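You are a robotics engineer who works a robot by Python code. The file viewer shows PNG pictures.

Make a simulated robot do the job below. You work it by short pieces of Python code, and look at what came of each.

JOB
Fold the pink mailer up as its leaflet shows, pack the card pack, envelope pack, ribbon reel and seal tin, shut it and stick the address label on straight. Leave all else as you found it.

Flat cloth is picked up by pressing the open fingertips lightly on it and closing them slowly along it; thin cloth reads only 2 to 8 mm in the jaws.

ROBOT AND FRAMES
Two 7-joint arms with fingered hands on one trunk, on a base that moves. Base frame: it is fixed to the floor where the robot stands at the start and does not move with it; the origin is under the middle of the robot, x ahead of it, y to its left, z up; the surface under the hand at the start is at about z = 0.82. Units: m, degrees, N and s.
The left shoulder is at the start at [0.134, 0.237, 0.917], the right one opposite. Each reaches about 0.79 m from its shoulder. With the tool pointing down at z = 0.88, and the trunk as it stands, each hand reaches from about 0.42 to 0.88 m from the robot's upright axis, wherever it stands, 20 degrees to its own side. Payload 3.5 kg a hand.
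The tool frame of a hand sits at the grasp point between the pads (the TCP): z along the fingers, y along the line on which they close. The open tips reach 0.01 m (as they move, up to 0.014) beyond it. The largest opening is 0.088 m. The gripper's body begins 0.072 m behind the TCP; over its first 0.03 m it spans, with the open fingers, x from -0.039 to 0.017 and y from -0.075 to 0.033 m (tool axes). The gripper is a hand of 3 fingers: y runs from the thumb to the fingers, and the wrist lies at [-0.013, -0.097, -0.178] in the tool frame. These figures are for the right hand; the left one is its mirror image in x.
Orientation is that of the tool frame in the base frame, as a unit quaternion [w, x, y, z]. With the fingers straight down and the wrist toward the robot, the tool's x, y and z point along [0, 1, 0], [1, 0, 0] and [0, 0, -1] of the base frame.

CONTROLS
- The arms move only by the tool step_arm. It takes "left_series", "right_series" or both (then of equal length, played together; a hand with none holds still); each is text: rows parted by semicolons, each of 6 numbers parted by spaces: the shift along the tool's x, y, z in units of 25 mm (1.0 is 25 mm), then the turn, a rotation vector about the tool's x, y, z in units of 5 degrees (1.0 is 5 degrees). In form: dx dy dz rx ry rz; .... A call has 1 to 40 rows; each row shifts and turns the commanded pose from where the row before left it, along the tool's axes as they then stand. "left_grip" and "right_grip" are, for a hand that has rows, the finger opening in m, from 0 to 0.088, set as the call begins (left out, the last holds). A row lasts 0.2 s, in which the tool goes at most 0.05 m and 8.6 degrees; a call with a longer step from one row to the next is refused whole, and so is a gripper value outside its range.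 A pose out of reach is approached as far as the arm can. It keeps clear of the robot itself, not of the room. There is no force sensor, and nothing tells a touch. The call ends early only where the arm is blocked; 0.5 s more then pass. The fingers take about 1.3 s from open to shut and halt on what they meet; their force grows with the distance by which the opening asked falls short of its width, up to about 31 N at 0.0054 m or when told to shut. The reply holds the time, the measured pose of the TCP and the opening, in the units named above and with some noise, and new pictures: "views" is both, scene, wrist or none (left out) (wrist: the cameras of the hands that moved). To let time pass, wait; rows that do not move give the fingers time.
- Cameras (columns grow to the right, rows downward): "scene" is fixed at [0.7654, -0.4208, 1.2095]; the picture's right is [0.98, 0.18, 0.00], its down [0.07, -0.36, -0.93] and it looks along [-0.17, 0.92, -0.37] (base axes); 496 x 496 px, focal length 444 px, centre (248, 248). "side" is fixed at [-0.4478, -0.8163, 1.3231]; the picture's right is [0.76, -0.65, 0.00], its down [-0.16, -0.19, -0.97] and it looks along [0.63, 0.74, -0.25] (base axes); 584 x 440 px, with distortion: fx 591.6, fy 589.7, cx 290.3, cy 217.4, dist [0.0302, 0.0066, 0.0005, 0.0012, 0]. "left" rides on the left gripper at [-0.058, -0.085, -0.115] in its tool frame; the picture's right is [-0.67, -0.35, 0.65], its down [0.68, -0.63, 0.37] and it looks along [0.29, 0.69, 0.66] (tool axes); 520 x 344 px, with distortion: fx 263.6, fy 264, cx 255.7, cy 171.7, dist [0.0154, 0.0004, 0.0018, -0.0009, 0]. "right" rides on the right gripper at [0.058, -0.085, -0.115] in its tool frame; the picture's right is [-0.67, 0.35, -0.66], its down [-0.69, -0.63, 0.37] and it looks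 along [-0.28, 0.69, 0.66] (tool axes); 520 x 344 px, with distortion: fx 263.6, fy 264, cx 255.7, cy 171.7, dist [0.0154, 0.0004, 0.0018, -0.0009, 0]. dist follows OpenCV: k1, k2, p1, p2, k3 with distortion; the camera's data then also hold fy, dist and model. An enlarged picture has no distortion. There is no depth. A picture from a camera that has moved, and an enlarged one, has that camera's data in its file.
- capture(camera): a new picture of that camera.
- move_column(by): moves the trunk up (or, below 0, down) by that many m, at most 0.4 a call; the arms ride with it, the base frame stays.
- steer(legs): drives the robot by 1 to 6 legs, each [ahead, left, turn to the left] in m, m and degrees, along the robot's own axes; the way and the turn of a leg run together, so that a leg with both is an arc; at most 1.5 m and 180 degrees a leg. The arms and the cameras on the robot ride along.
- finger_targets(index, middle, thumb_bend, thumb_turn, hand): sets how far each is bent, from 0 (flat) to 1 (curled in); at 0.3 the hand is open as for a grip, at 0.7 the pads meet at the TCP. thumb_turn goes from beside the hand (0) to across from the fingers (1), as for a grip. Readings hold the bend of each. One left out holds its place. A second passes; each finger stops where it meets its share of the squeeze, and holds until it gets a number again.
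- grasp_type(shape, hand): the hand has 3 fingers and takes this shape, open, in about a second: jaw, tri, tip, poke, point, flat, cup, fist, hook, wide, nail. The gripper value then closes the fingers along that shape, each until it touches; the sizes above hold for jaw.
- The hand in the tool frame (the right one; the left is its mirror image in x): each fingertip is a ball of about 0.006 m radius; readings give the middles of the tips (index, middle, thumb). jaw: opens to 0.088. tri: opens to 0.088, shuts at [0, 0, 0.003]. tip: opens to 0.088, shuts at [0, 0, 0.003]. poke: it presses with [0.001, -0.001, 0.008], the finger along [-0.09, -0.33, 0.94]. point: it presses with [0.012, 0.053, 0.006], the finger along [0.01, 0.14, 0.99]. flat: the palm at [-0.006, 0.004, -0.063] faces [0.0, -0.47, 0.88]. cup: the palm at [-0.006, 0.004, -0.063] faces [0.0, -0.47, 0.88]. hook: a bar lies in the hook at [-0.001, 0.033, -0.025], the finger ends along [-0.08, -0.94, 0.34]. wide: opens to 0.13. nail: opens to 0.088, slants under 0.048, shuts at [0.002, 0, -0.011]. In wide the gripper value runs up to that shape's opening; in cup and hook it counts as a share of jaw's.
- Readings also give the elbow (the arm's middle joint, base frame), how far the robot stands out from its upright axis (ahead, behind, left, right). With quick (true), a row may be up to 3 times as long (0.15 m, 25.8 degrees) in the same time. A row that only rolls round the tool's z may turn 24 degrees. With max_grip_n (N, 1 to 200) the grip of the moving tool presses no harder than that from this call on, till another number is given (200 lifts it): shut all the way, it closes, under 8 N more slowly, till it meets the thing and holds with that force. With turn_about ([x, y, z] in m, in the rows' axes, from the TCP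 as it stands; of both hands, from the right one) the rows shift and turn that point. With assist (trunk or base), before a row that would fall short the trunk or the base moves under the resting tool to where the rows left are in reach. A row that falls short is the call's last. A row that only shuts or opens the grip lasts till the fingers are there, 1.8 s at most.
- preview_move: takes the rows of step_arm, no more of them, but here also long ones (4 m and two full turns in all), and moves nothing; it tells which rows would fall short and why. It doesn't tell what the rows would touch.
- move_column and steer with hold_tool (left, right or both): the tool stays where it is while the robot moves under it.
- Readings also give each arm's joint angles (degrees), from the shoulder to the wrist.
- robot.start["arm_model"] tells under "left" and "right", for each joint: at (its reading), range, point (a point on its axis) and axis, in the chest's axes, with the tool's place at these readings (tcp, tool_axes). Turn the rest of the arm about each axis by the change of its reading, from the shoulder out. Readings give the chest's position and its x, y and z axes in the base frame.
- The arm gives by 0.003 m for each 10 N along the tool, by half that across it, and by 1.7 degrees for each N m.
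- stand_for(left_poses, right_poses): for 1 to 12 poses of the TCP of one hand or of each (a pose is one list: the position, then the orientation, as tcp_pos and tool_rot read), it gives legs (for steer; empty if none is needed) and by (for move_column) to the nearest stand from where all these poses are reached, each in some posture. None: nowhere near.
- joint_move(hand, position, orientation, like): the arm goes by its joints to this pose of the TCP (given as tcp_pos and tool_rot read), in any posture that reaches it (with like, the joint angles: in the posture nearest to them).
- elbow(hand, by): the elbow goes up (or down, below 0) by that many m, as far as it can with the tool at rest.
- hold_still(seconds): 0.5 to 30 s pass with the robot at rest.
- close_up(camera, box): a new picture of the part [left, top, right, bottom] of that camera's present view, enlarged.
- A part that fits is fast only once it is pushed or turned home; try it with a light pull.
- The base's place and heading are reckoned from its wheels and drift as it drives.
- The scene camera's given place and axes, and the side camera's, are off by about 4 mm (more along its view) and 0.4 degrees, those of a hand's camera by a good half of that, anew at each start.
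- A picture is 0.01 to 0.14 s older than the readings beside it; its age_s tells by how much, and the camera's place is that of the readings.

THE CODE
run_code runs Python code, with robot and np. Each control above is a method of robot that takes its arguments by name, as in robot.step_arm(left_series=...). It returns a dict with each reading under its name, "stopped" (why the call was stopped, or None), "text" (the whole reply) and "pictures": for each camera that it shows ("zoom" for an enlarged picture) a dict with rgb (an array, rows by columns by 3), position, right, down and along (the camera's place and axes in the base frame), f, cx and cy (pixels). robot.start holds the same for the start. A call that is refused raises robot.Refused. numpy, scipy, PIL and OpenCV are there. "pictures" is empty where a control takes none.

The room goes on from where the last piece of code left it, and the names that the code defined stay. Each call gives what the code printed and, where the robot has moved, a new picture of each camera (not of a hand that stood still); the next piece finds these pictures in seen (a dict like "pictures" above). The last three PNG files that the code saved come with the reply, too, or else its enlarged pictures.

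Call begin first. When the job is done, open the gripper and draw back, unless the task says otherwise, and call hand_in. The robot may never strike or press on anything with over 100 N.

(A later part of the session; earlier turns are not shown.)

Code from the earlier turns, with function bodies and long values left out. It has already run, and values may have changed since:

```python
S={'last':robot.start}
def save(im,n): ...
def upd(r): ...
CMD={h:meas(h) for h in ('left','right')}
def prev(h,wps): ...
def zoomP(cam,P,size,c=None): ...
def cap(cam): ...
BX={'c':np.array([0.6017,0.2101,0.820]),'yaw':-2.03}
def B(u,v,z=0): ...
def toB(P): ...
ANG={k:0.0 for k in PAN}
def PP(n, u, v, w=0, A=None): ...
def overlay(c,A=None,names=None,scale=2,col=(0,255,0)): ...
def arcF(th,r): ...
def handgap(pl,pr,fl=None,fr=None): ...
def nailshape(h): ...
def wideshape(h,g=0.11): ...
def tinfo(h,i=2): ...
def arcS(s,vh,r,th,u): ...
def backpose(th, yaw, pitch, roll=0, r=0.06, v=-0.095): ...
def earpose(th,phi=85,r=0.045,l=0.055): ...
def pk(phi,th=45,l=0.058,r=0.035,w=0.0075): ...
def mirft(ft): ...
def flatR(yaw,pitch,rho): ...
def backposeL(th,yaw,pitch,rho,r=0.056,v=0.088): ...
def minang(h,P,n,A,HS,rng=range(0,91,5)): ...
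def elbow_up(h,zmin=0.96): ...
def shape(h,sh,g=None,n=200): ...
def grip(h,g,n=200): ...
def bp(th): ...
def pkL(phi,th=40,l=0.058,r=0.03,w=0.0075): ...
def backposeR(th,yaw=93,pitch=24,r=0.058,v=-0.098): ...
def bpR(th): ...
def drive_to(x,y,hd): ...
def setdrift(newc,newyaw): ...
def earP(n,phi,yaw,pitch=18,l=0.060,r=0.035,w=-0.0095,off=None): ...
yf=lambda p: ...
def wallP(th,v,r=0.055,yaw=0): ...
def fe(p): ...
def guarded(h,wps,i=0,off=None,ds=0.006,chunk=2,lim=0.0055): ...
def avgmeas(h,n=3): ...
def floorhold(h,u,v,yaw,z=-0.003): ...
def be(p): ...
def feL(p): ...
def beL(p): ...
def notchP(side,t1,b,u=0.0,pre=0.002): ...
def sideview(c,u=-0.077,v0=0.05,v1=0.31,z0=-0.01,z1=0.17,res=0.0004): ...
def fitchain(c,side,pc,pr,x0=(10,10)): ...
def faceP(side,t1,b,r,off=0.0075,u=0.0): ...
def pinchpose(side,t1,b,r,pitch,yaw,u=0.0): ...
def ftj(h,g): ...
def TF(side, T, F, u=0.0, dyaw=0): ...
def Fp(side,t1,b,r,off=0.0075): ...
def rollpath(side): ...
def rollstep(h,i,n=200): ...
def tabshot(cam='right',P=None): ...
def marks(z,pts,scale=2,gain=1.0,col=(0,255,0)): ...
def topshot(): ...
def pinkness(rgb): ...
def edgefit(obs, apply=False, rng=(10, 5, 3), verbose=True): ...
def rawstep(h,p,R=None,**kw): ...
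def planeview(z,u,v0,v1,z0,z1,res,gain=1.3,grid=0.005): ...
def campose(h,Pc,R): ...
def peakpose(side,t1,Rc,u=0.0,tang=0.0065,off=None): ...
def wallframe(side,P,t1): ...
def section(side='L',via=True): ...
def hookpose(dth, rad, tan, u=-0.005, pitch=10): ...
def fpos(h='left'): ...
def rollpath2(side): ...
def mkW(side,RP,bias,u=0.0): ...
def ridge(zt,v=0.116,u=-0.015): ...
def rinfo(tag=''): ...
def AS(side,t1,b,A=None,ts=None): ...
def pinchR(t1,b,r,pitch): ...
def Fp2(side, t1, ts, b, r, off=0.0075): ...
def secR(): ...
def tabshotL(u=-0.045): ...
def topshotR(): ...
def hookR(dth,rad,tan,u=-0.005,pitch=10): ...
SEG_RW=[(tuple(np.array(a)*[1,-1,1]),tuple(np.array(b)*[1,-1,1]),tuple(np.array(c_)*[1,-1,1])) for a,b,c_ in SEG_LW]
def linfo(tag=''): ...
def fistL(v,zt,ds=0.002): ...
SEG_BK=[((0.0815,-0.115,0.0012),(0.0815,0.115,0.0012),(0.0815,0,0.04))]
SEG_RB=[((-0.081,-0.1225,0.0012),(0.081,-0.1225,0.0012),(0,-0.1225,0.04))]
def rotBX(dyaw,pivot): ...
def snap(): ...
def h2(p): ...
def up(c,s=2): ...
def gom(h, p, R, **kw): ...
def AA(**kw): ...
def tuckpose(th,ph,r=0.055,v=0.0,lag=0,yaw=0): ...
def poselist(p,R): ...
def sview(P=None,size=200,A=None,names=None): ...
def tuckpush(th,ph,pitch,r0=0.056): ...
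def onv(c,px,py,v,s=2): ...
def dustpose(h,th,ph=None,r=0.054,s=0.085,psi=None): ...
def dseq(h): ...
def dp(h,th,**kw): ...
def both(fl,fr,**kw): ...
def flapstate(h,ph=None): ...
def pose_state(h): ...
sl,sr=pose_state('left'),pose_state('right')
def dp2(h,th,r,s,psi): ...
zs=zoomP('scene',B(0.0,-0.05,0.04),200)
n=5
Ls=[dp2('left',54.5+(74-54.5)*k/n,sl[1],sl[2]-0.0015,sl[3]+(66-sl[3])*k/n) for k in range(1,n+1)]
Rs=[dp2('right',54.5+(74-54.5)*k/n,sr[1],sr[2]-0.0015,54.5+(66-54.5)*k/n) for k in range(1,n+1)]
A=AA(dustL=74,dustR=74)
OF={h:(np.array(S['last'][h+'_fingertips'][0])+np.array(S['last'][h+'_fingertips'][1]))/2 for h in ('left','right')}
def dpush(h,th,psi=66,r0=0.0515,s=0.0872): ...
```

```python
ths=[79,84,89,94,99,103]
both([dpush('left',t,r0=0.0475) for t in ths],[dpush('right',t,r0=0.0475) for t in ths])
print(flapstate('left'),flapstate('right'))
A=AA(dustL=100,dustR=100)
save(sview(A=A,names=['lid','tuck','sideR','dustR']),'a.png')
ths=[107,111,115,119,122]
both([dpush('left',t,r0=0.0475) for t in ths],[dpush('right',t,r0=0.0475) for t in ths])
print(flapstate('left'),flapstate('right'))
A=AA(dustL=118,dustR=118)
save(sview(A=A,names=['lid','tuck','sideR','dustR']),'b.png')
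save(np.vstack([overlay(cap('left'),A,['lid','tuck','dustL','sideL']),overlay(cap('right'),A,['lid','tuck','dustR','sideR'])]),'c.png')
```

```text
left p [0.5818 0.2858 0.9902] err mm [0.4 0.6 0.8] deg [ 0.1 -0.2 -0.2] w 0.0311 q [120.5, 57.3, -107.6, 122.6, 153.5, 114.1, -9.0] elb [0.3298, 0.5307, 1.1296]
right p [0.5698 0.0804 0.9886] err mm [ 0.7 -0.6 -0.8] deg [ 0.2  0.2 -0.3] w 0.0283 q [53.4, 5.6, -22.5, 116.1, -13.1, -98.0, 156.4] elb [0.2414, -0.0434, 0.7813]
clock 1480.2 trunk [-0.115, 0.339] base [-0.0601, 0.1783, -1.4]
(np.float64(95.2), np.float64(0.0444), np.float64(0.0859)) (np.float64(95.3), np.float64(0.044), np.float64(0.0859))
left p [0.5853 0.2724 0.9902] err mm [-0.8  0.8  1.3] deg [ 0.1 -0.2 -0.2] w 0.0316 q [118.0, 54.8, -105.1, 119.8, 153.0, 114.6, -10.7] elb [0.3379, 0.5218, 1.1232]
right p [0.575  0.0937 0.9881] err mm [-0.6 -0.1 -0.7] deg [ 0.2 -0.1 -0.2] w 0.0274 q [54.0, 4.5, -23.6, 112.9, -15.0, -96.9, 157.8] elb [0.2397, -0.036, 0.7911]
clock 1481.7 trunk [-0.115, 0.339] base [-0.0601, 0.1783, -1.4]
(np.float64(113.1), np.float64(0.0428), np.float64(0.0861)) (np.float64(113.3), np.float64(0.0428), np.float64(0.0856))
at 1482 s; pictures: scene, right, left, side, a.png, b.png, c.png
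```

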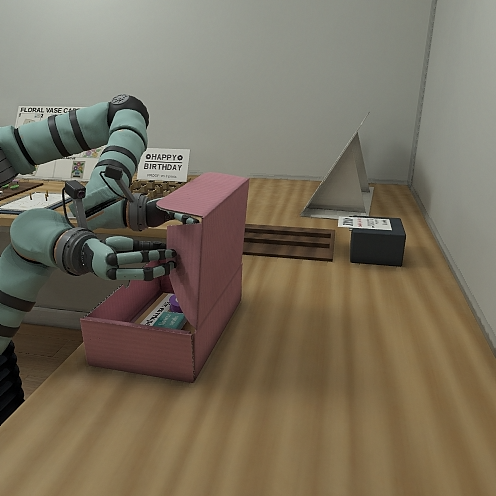

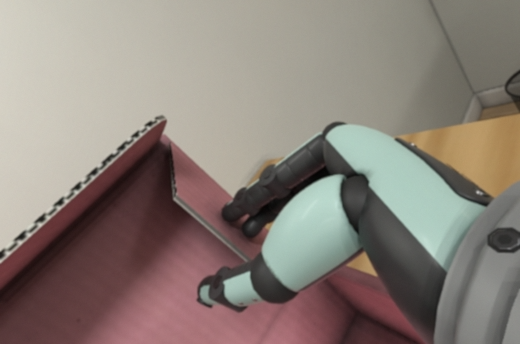

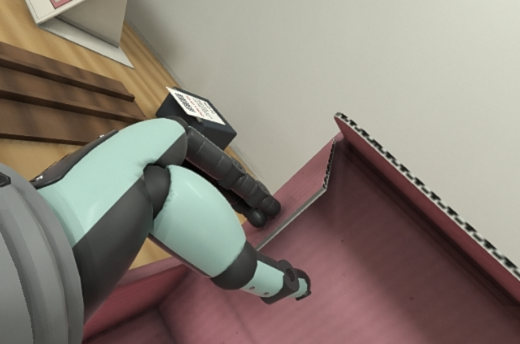

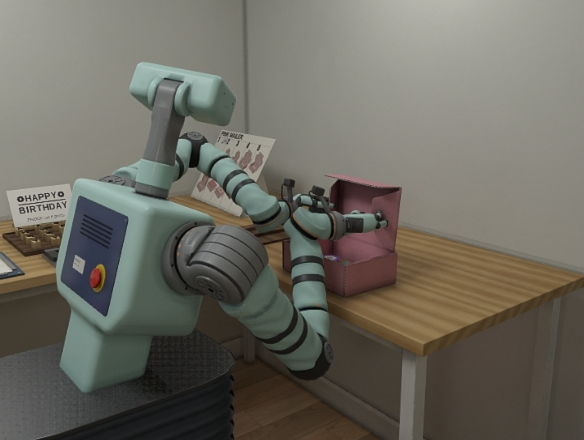

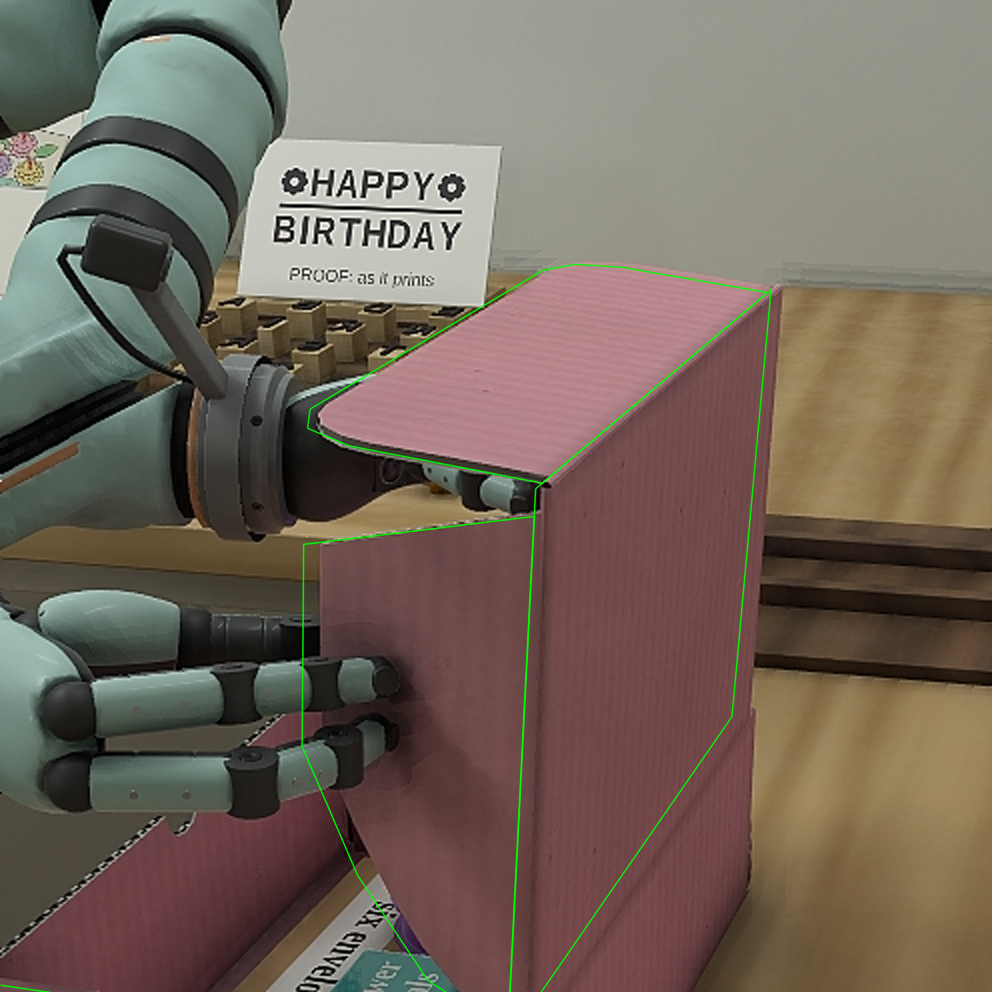

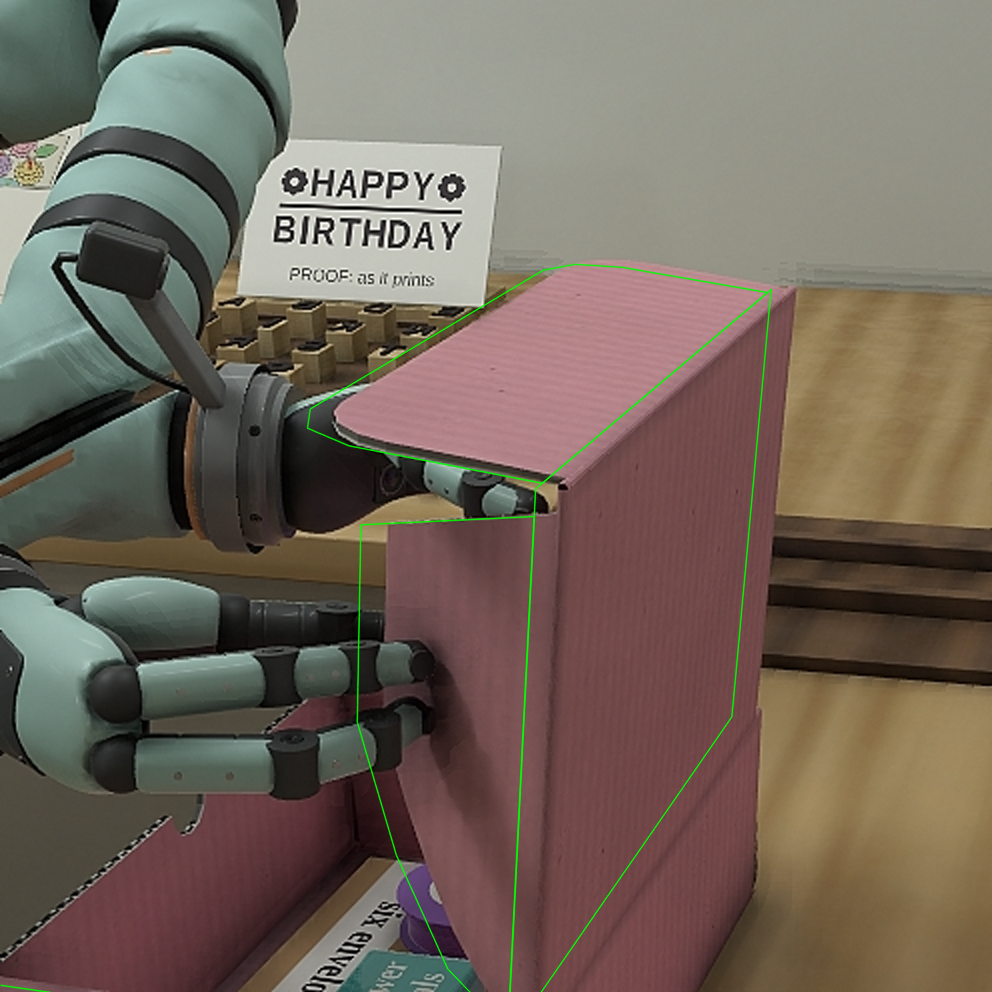

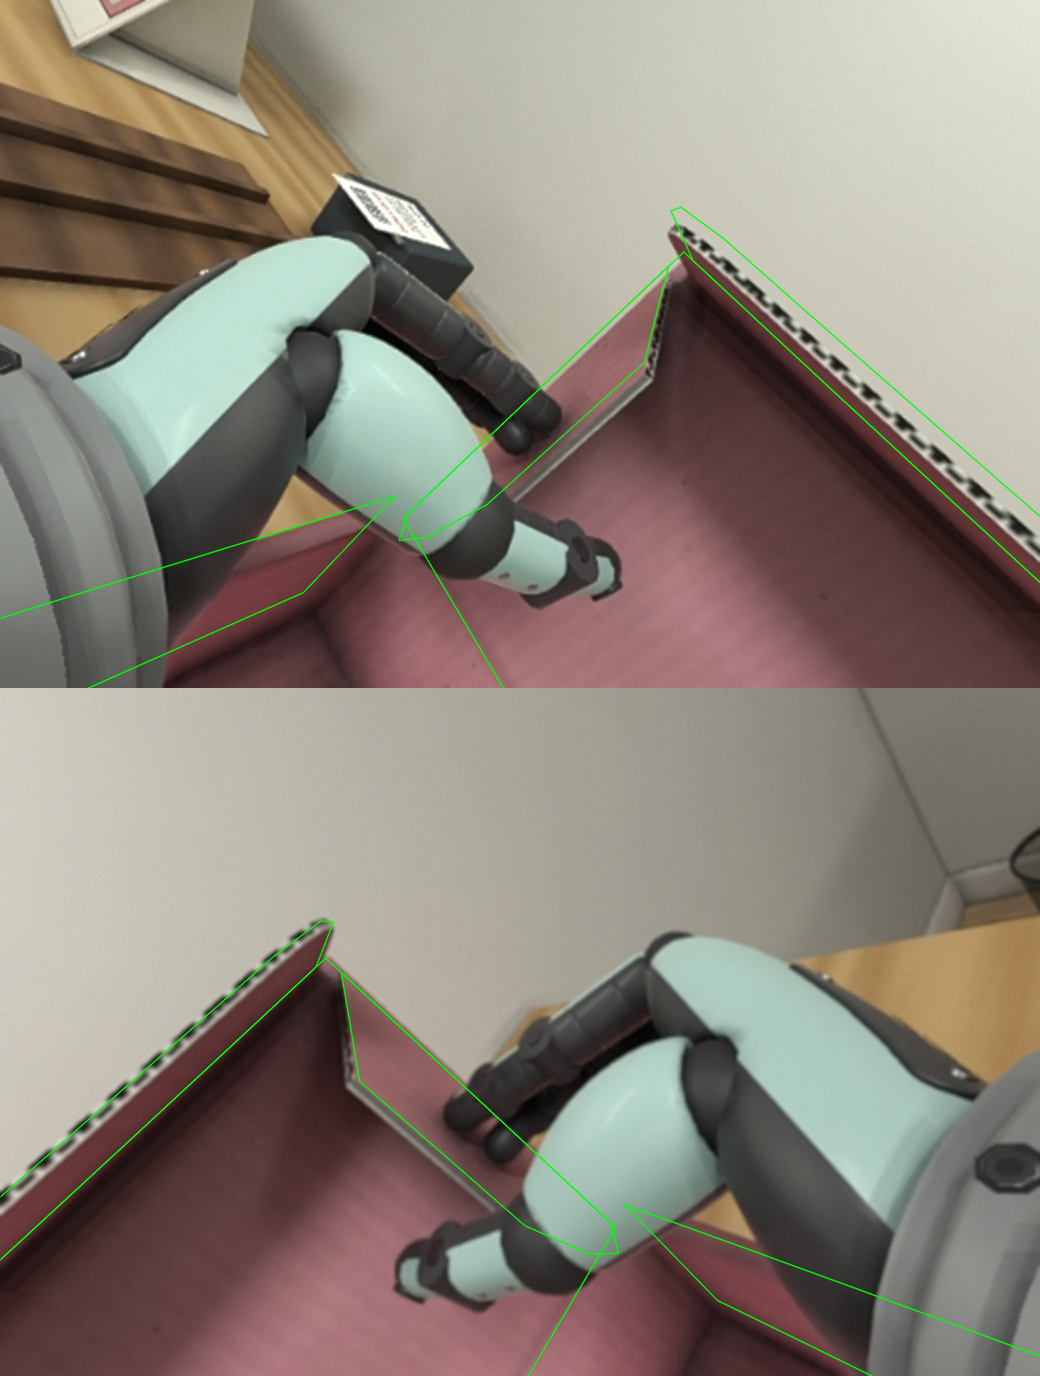

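```python
def bshift(h,du,dv,dz=0):
    P,R=CMD[h]; return P+(B(du,dv,dz)-B(0,0,0)),R
def sq(du,dv,n=2,dz=0):
    both([bshift('left',du*k/n,-dv*k/n,dz*k/n) for k in range(1,n+1)],[bshift('right',du*k/n,dv*k/n,dz*k/n) for k in range(1,n+1)])
sq(0.001,0.005)
print(flapstate('left',-8.5),flapstate('right',-8.5))
A=AA(dustL=127,dustR=127,lid=-8.5)
save(sview(A=A,names=['lid','tuck','sideR','dustR']),'b.png')
save(np.vstack([overlay(cap('left'),A,['lid','tuck','dustL','sideL']),overlay(cap('right'),A,['lid','tuck','dustR','sideR'])]),'c.png')
```

```text
left p [0.586  0.2667 0.991 ] err mm [-0.8  0.1  2.1] deg [ 0.2 -0.2 -0.3] w 0.0311 q [118.2, 53.9, -104.8, 119.4, 153.2, 115.2, -11.1] elb [0.337, 0.5183, 1.1222]
right p [0.5772 0.0982 0.9891] err mm [ 0.3 -0.5  0.3] deg [-0.   0.1 -0.2] w 0.0275 q [54.6, 3.9, -23.7, 112.0, -15.4, -97.0, 158.0] elb [0.2434, -0.0316, 0.7964]
clock 1482.6 trunk [-0.115, 0.339] base [-0.0601, 0.1783, -1.4]
(np.float64(117.8), np.float64(0.0486), np.float64(0.0846)) (np.float64(117.1), np.float64(0.0473), np.float64(0.0847))
at 1483 s; pictures: scene, right, left, side, b.png, c.png
```

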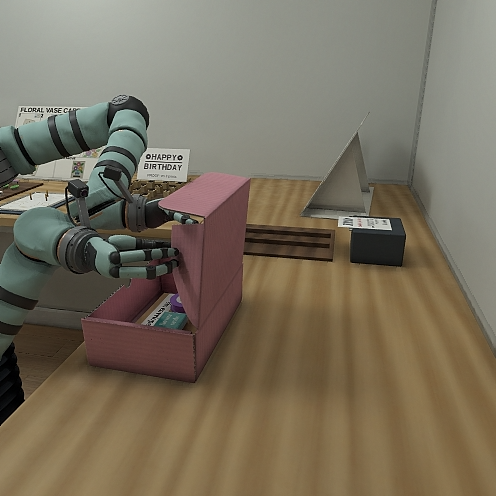

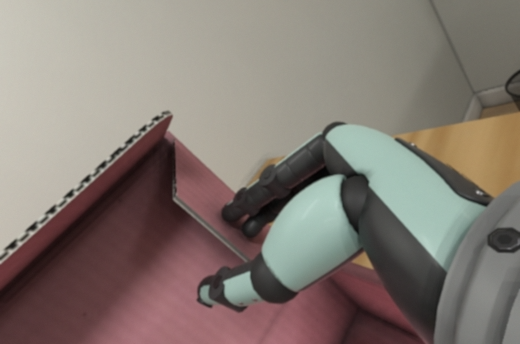

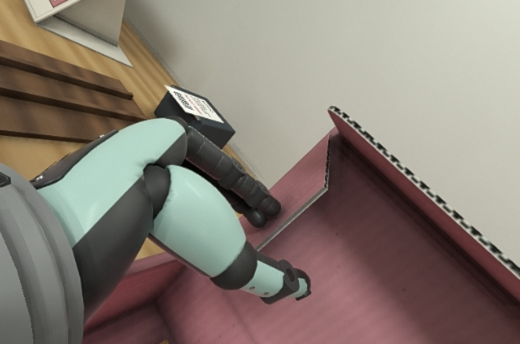

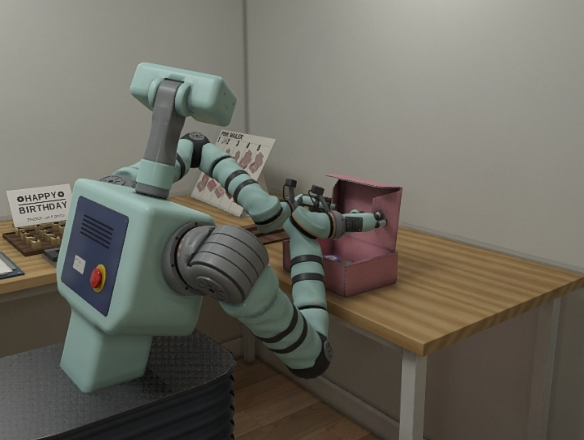

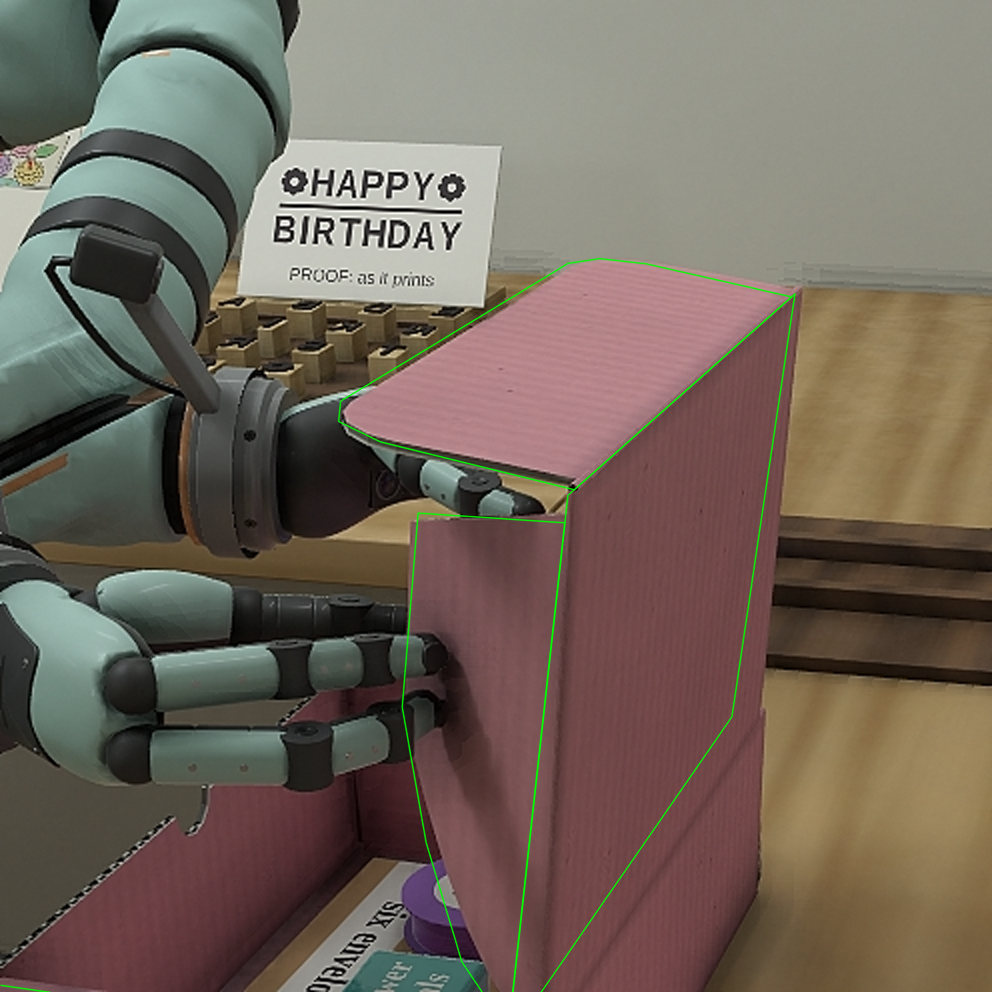

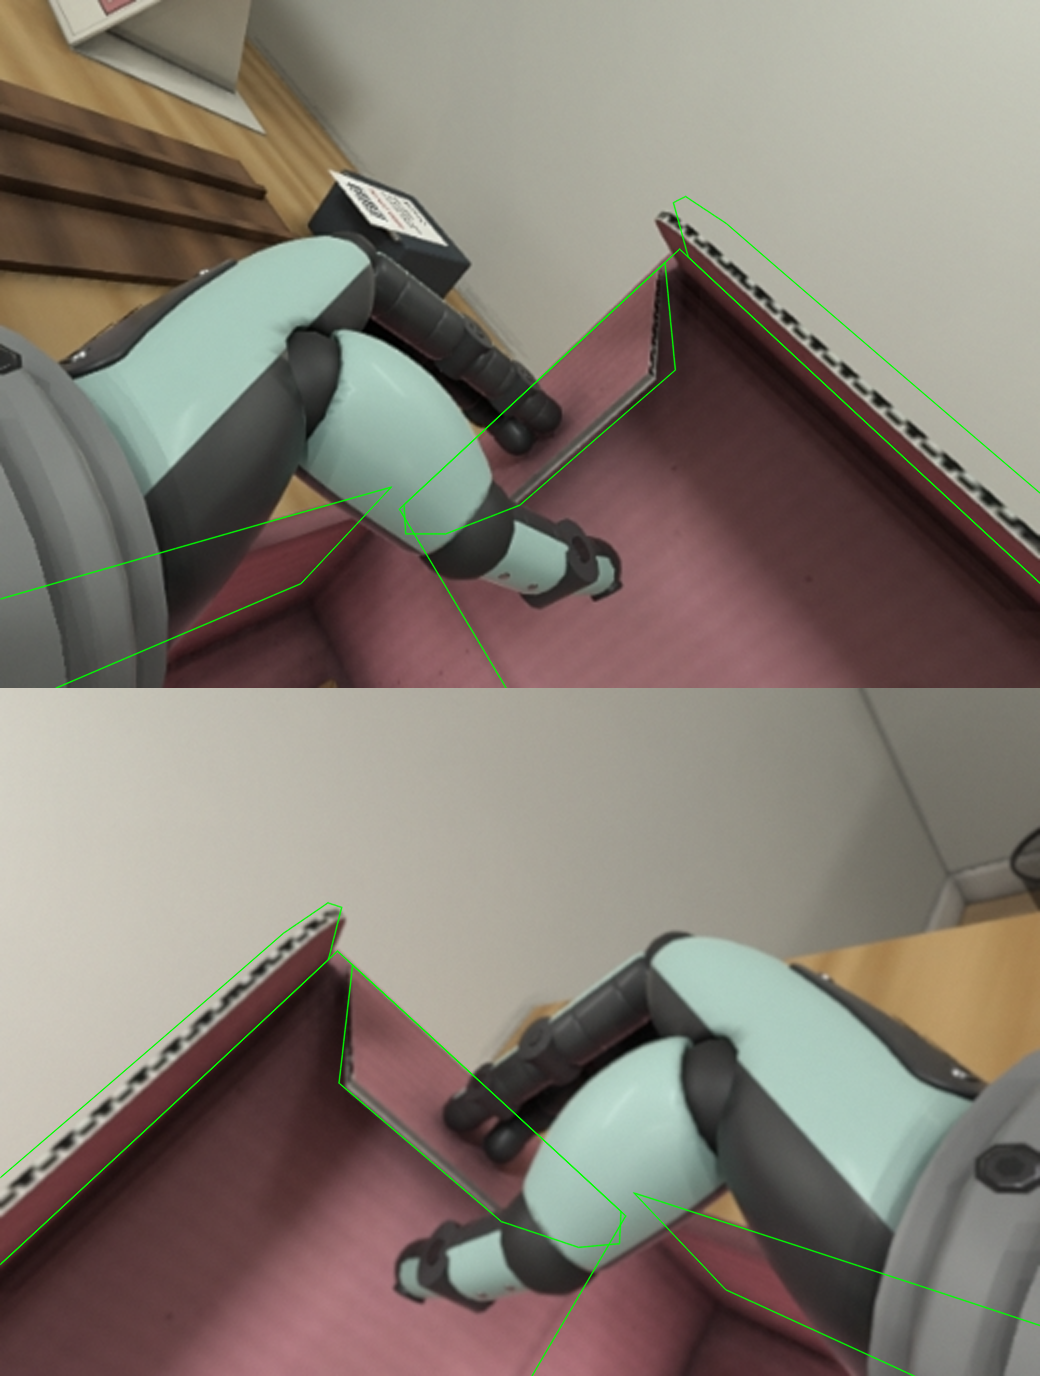

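```python
sq(0.0,0.0055)
print(flapstate('left',-9),flapstate('right',-9))
A=AA(dustL=131,dustR=131,lid=-9)
save(sview(A=A,names=['lid','tuck','sideR','dustR']),'b.png')
save(np.vstack([overlay(cap('left'),A,['lid','tuck','dustL','sideL']),overlay(cap('right'),A,['lid','tuck','dustR','sideR'])]),'c.png')
```

```text
left p [0.5845 0.2616 0.9914] err mm [-2.   0.5  2.5] deg [ 0.2 -0.2 -0.3] w 0.0316 q [116.7, 53.8, -101.5, 119.5, 152.0, 116.7, -14.4] elb [0.3369, 0.5172, 1.1139]
right p [0.5767 0.1048 0.9884] err mm [-0.6  0.6 -0.4] deg [ 0.2 -0.1 -0.2] w 0.027 q [55.8, 3.5, -24.2, 111.8, -15.1, -98.2, 158.5] elb [0.2483, -0.0326, 0.7905]
clock 1483.5 trunk [-0.115, 0.339] base [-0.0602, 0.1783, -1.4]
(np.float64(121.6), np.float64(0.0536), np.float64(0.0846)) (np.float64(123.5), np.float64(0.0529), np.float64(0.0839))
at 1484 s; pictures: scene, right, left, side, b.png, c.png
```

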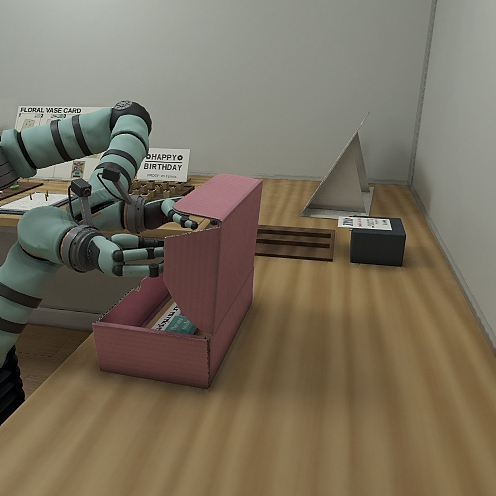

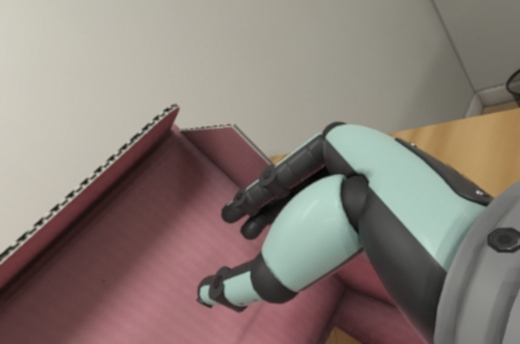

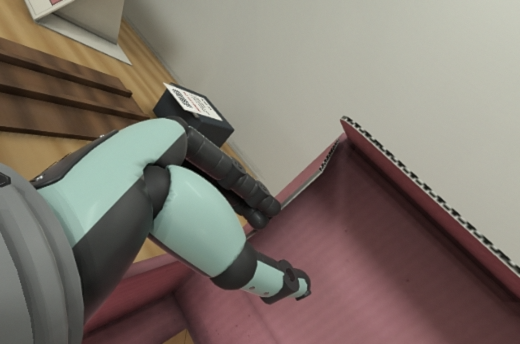

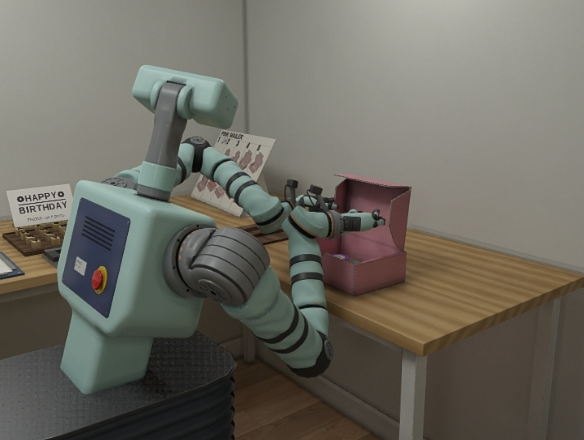

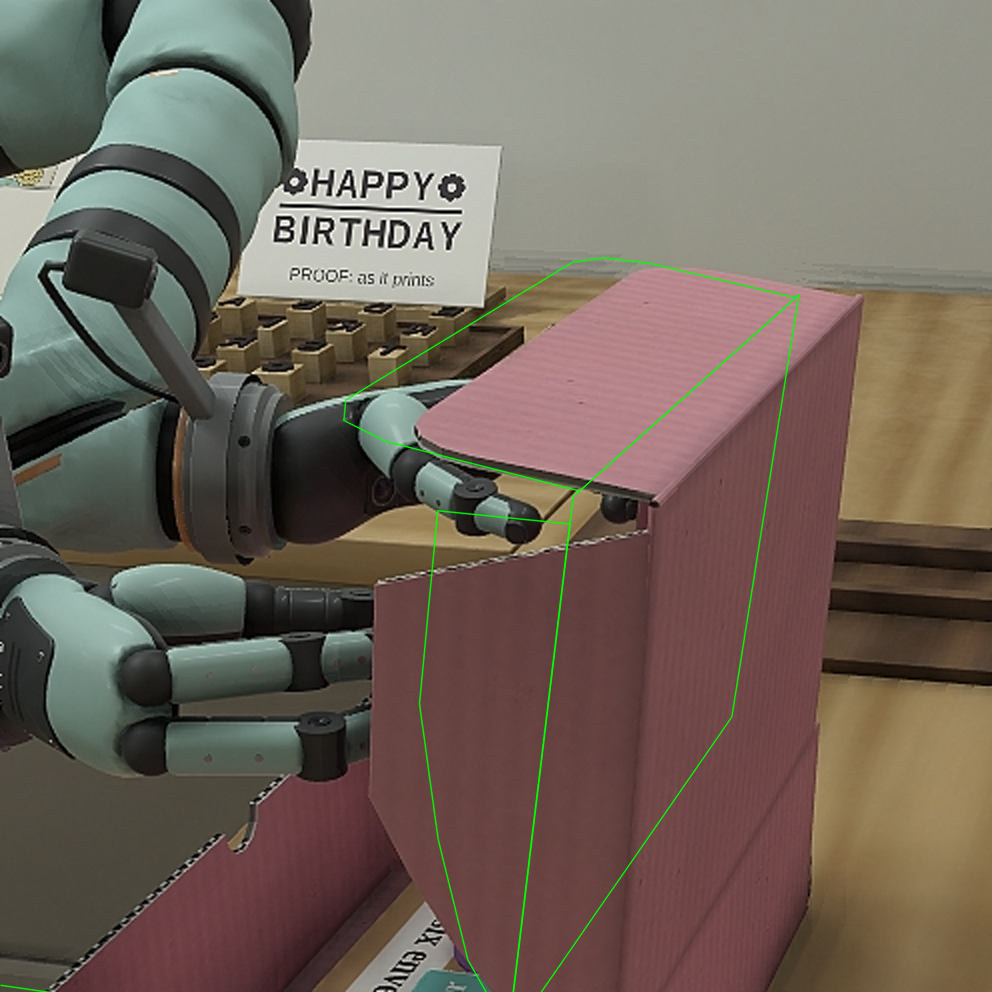

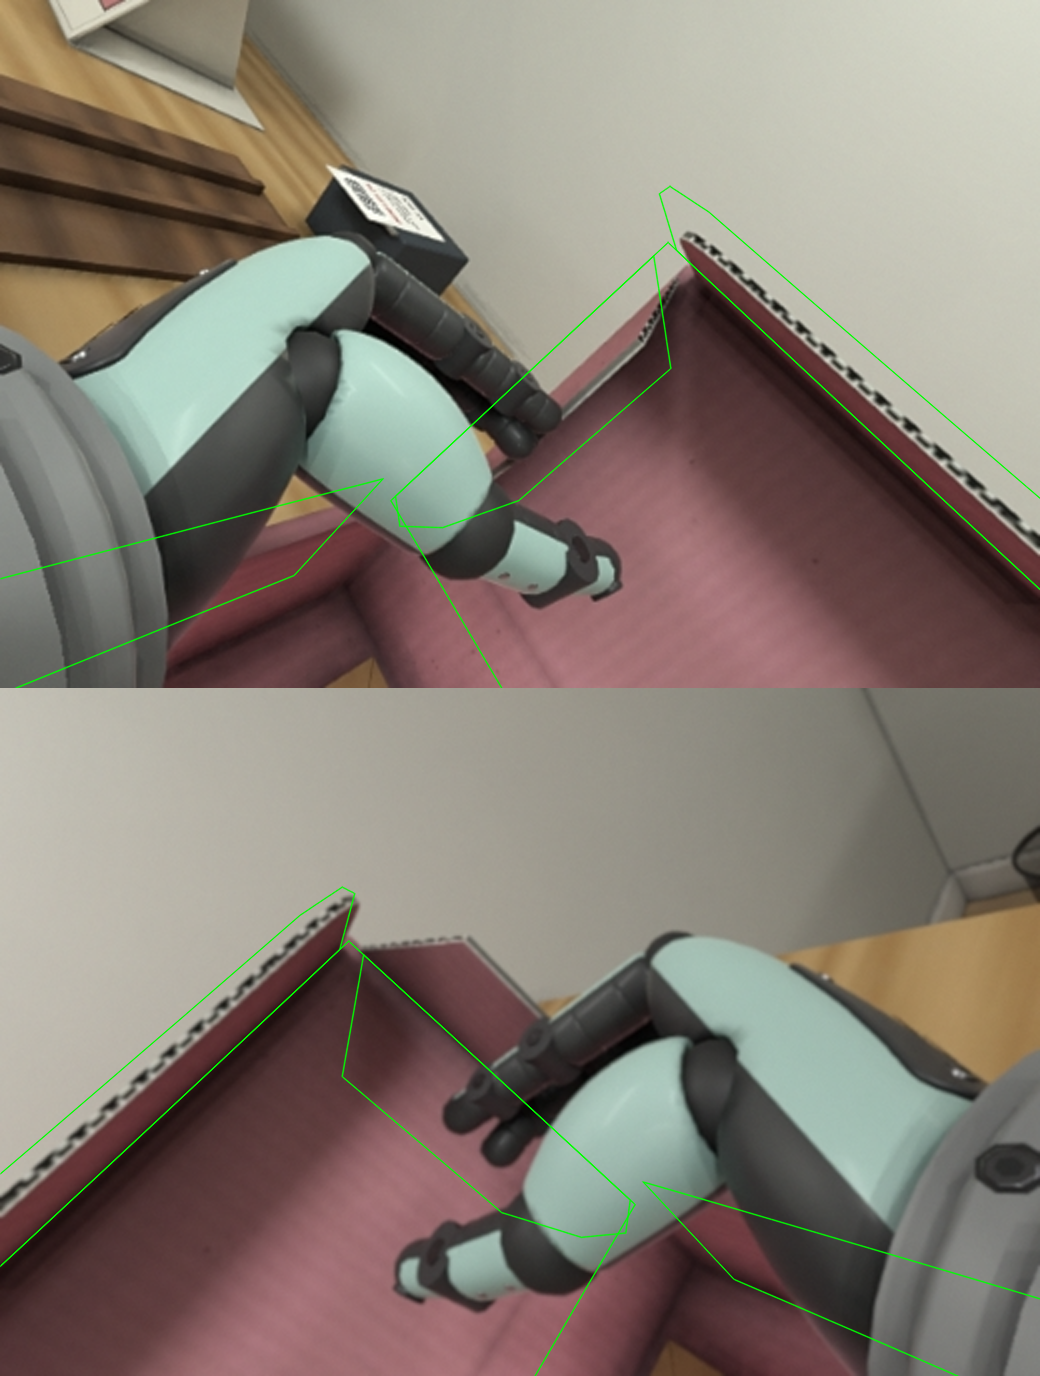

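```python
both([bshift('left',-0.002*k,0.004*k) for k in range(1,5)],[bshift('right',-0.005*k,-0.0005*k) for k in range(1,5)])
both([bshift('left',-0.008*k,0.004*k) for k in range(1,5)],[bshift('right',-0.006*k,-0.005*k) for k in range(1,5)])
zs=zoomP('scene',B(0.02,-0.05,0.04),200)
BX['c']=BX['c']+np.array([0.022,-0.012,0])
e=edgefit([(zs,SEG_BK+SEG_RB+SEG_RW)],apply=True,rng=(16,16,6)); print(BX)
A=AA(dustL=84,dustR=84,lid=-5)
save(overlay(zs,A,['lid','back','sideR','front','sideL','dustR']),'a.png')
save(sview(A=A,names=['lid','tuck','sideR','dustR']),'b.png')
save(np.vstack([overlay(cap('left'),A,['lid','tuck','dustL','sideL']),overlay(cap('right'),A,['lid','tuck','dustR','sideR'])]),'c.png')
```

```text
left p [0.5781 0.2775 0.9906] err mm [-1.4 -0.1  1.7] deg [ 0.2 -0.3 -0.2] w 0.0315 q [116.3, 57.1, -101.9, 122.6, 150.9, 116.6, -14.3] elb [0.3307, 0.5352, 1.1123]
right p [0.5564 0.1035 0.9887] err mm [-0.8 -0.  -0.1] deg [ 0.3  0.1 -0.2] w 0.0286 q [53.4, 2.3, -25.1, 116.0, -16.0, -100.1, 157.1] elb [0.2358, -0.0277, 0.7812]
clock 1484.9 trunk [-0.115, 0.339] base [-0.0601, 0.1783, -1.4]
left p [0.5493 0.2962 0.9897] err mm [0.7 0.6 0.8] deg [ 0.  -0.1 -0.3] w 0.0319 q [117.3, 60.9, -104.1, 130.5, 146.8, 122.3, -15.7] elb [0.3232, 0.5517, 1.1199]
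right p [0.5328 0.0855 0.9874] err mm [ 0.9  0.4 -1.4] deg [ 0.2  0.  -0.3] w 0.0286 q [49.6, 3.6, -25.6, 123.0, -14.7, -102.5, 155.4] elb [0.2215, -0.0391, 0.7683]
clock 1486.2 trunk [-0.115, 0.339] base [-0.0601, 0.1783, -1.4]
edgefit n 62 shift mm [2.7 4.6] dyaw 0.21 med res 0.24
{'c': array([0.5615, 0.1793, 0.82  ]), 'yaw': np.float64(-3.564590537412316)}
{'c': array([0.5615, 0.1793, 0.82  ]), 'yaw': np.float64(-3.564590537412316)}
at 1486 s; pictures: scene, right, left, side, a.png, b.png, c.png
```

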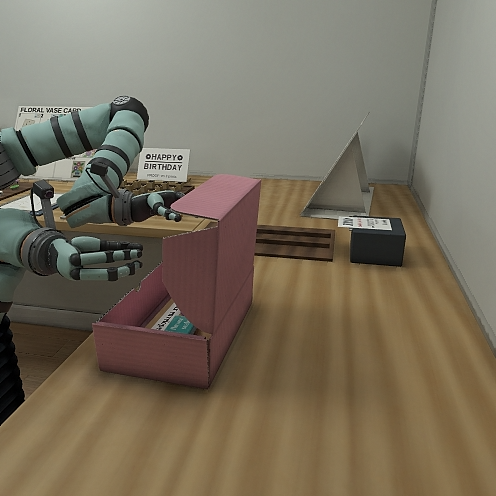

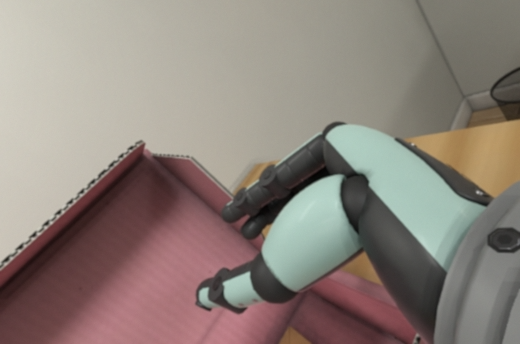

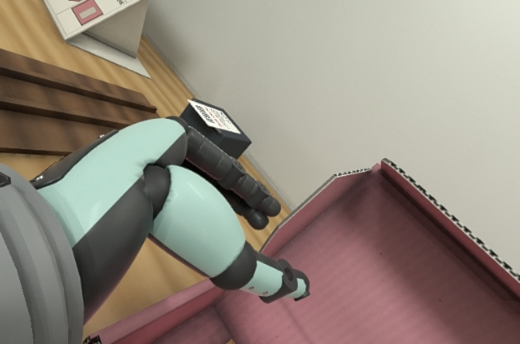

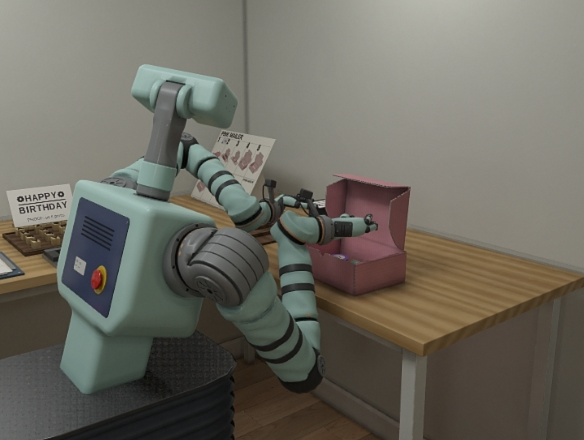

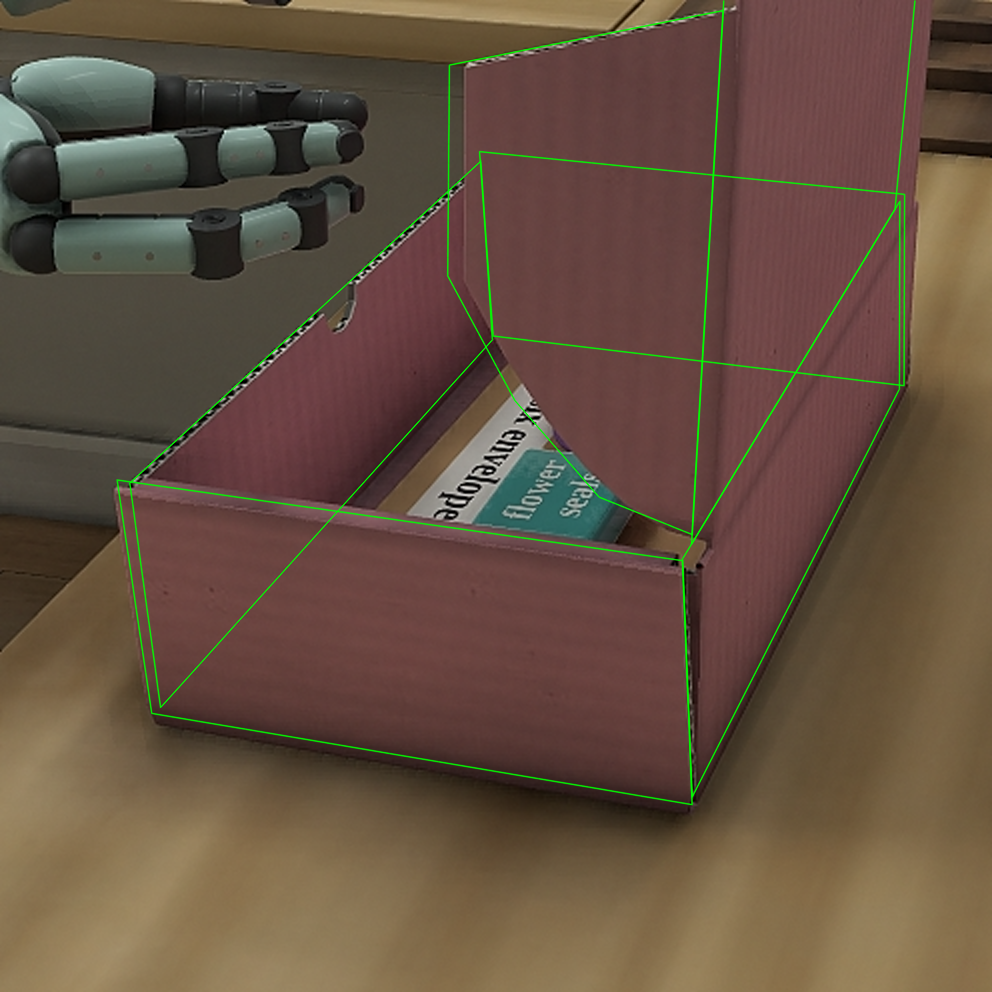

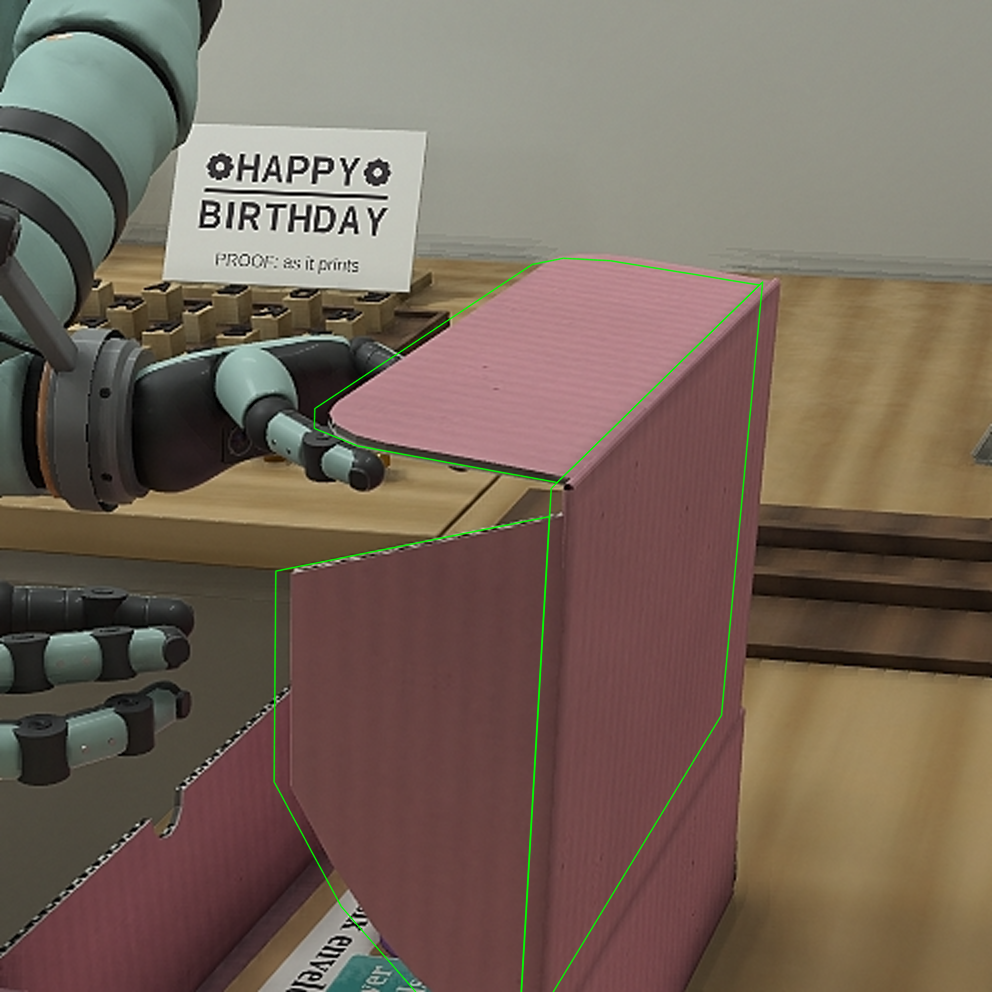

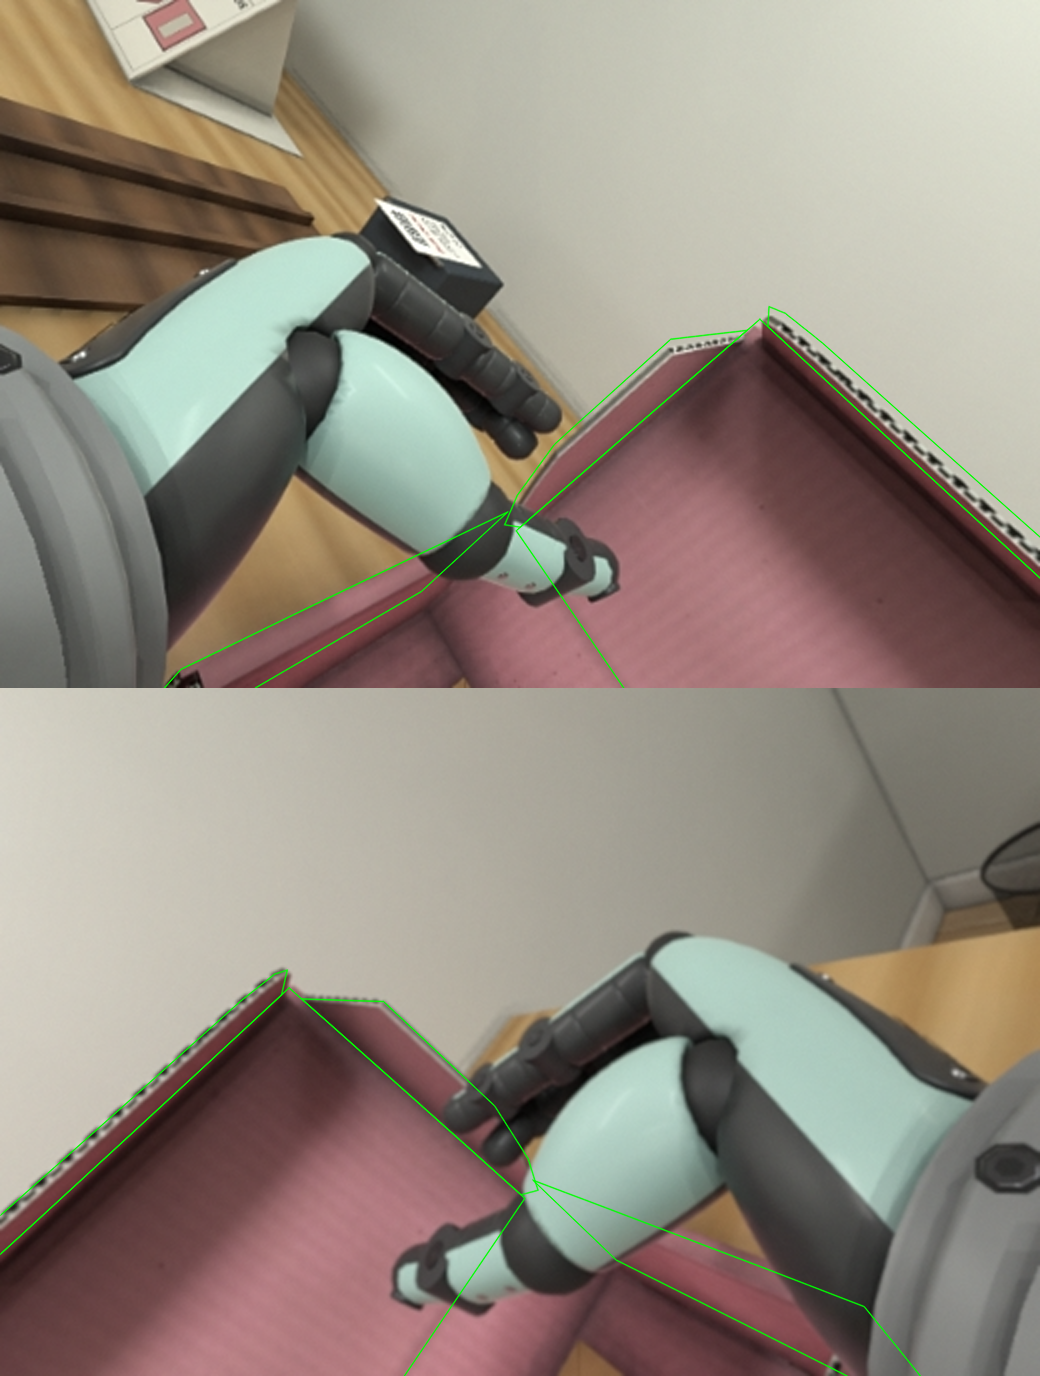

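```python
ANG.update(dustL=85,dustR=85,back=87.5,lid=-2.5)
def corner(h,vb,ph=None,s=0.092,D=0.040,g=0.0375,psi=0):
    # thumb ball at |v|=vb, D in front of the lid's plane
    ph=ANG['lid'] if ph is None else ph
    sg=1 if h=='left' else -1
    P=PP('lid',0.155+s,sg*vb,D,AA(lid=ph))
    _,R=dustpose(h,0,ph=ph,psi=psi)
    return P-R@np.array([0,-(g/2+0.0065),0.0025]),R
print(toB(corner('left',0.13)[0]))
for h,sg in (('left',1),('right',-1)):
    w=[(B(-0.01,sg*0.17,0.17),dustpose(h,0,psi=40)[1]),(B(0.045,sg*0.185,0.17),corner(h,0.18)[1]),corner(h,0.16)]
    prev(h,w+[corner(h,0.08),corner(h,0.10,ph=30),corner(h,0.10,ph=55)])
```

```text
[0.0766 0.1325 0.1709]
every row is in reach
left fingertips at the last pose, as now bent (base frame): [[0.57, 0.277, 0.95], [0.578, 0.278, 0.943], [0.548, 0.281, 0.91]]
every row is in reach
right fingertips at the last pose, as now bent (base frame): [[0.553, 0.081, 0.948], [0.565, 0.078, 0.939], [0.536, 0.08, 0.909]]
at 1486 s; pictures: scene, side
```

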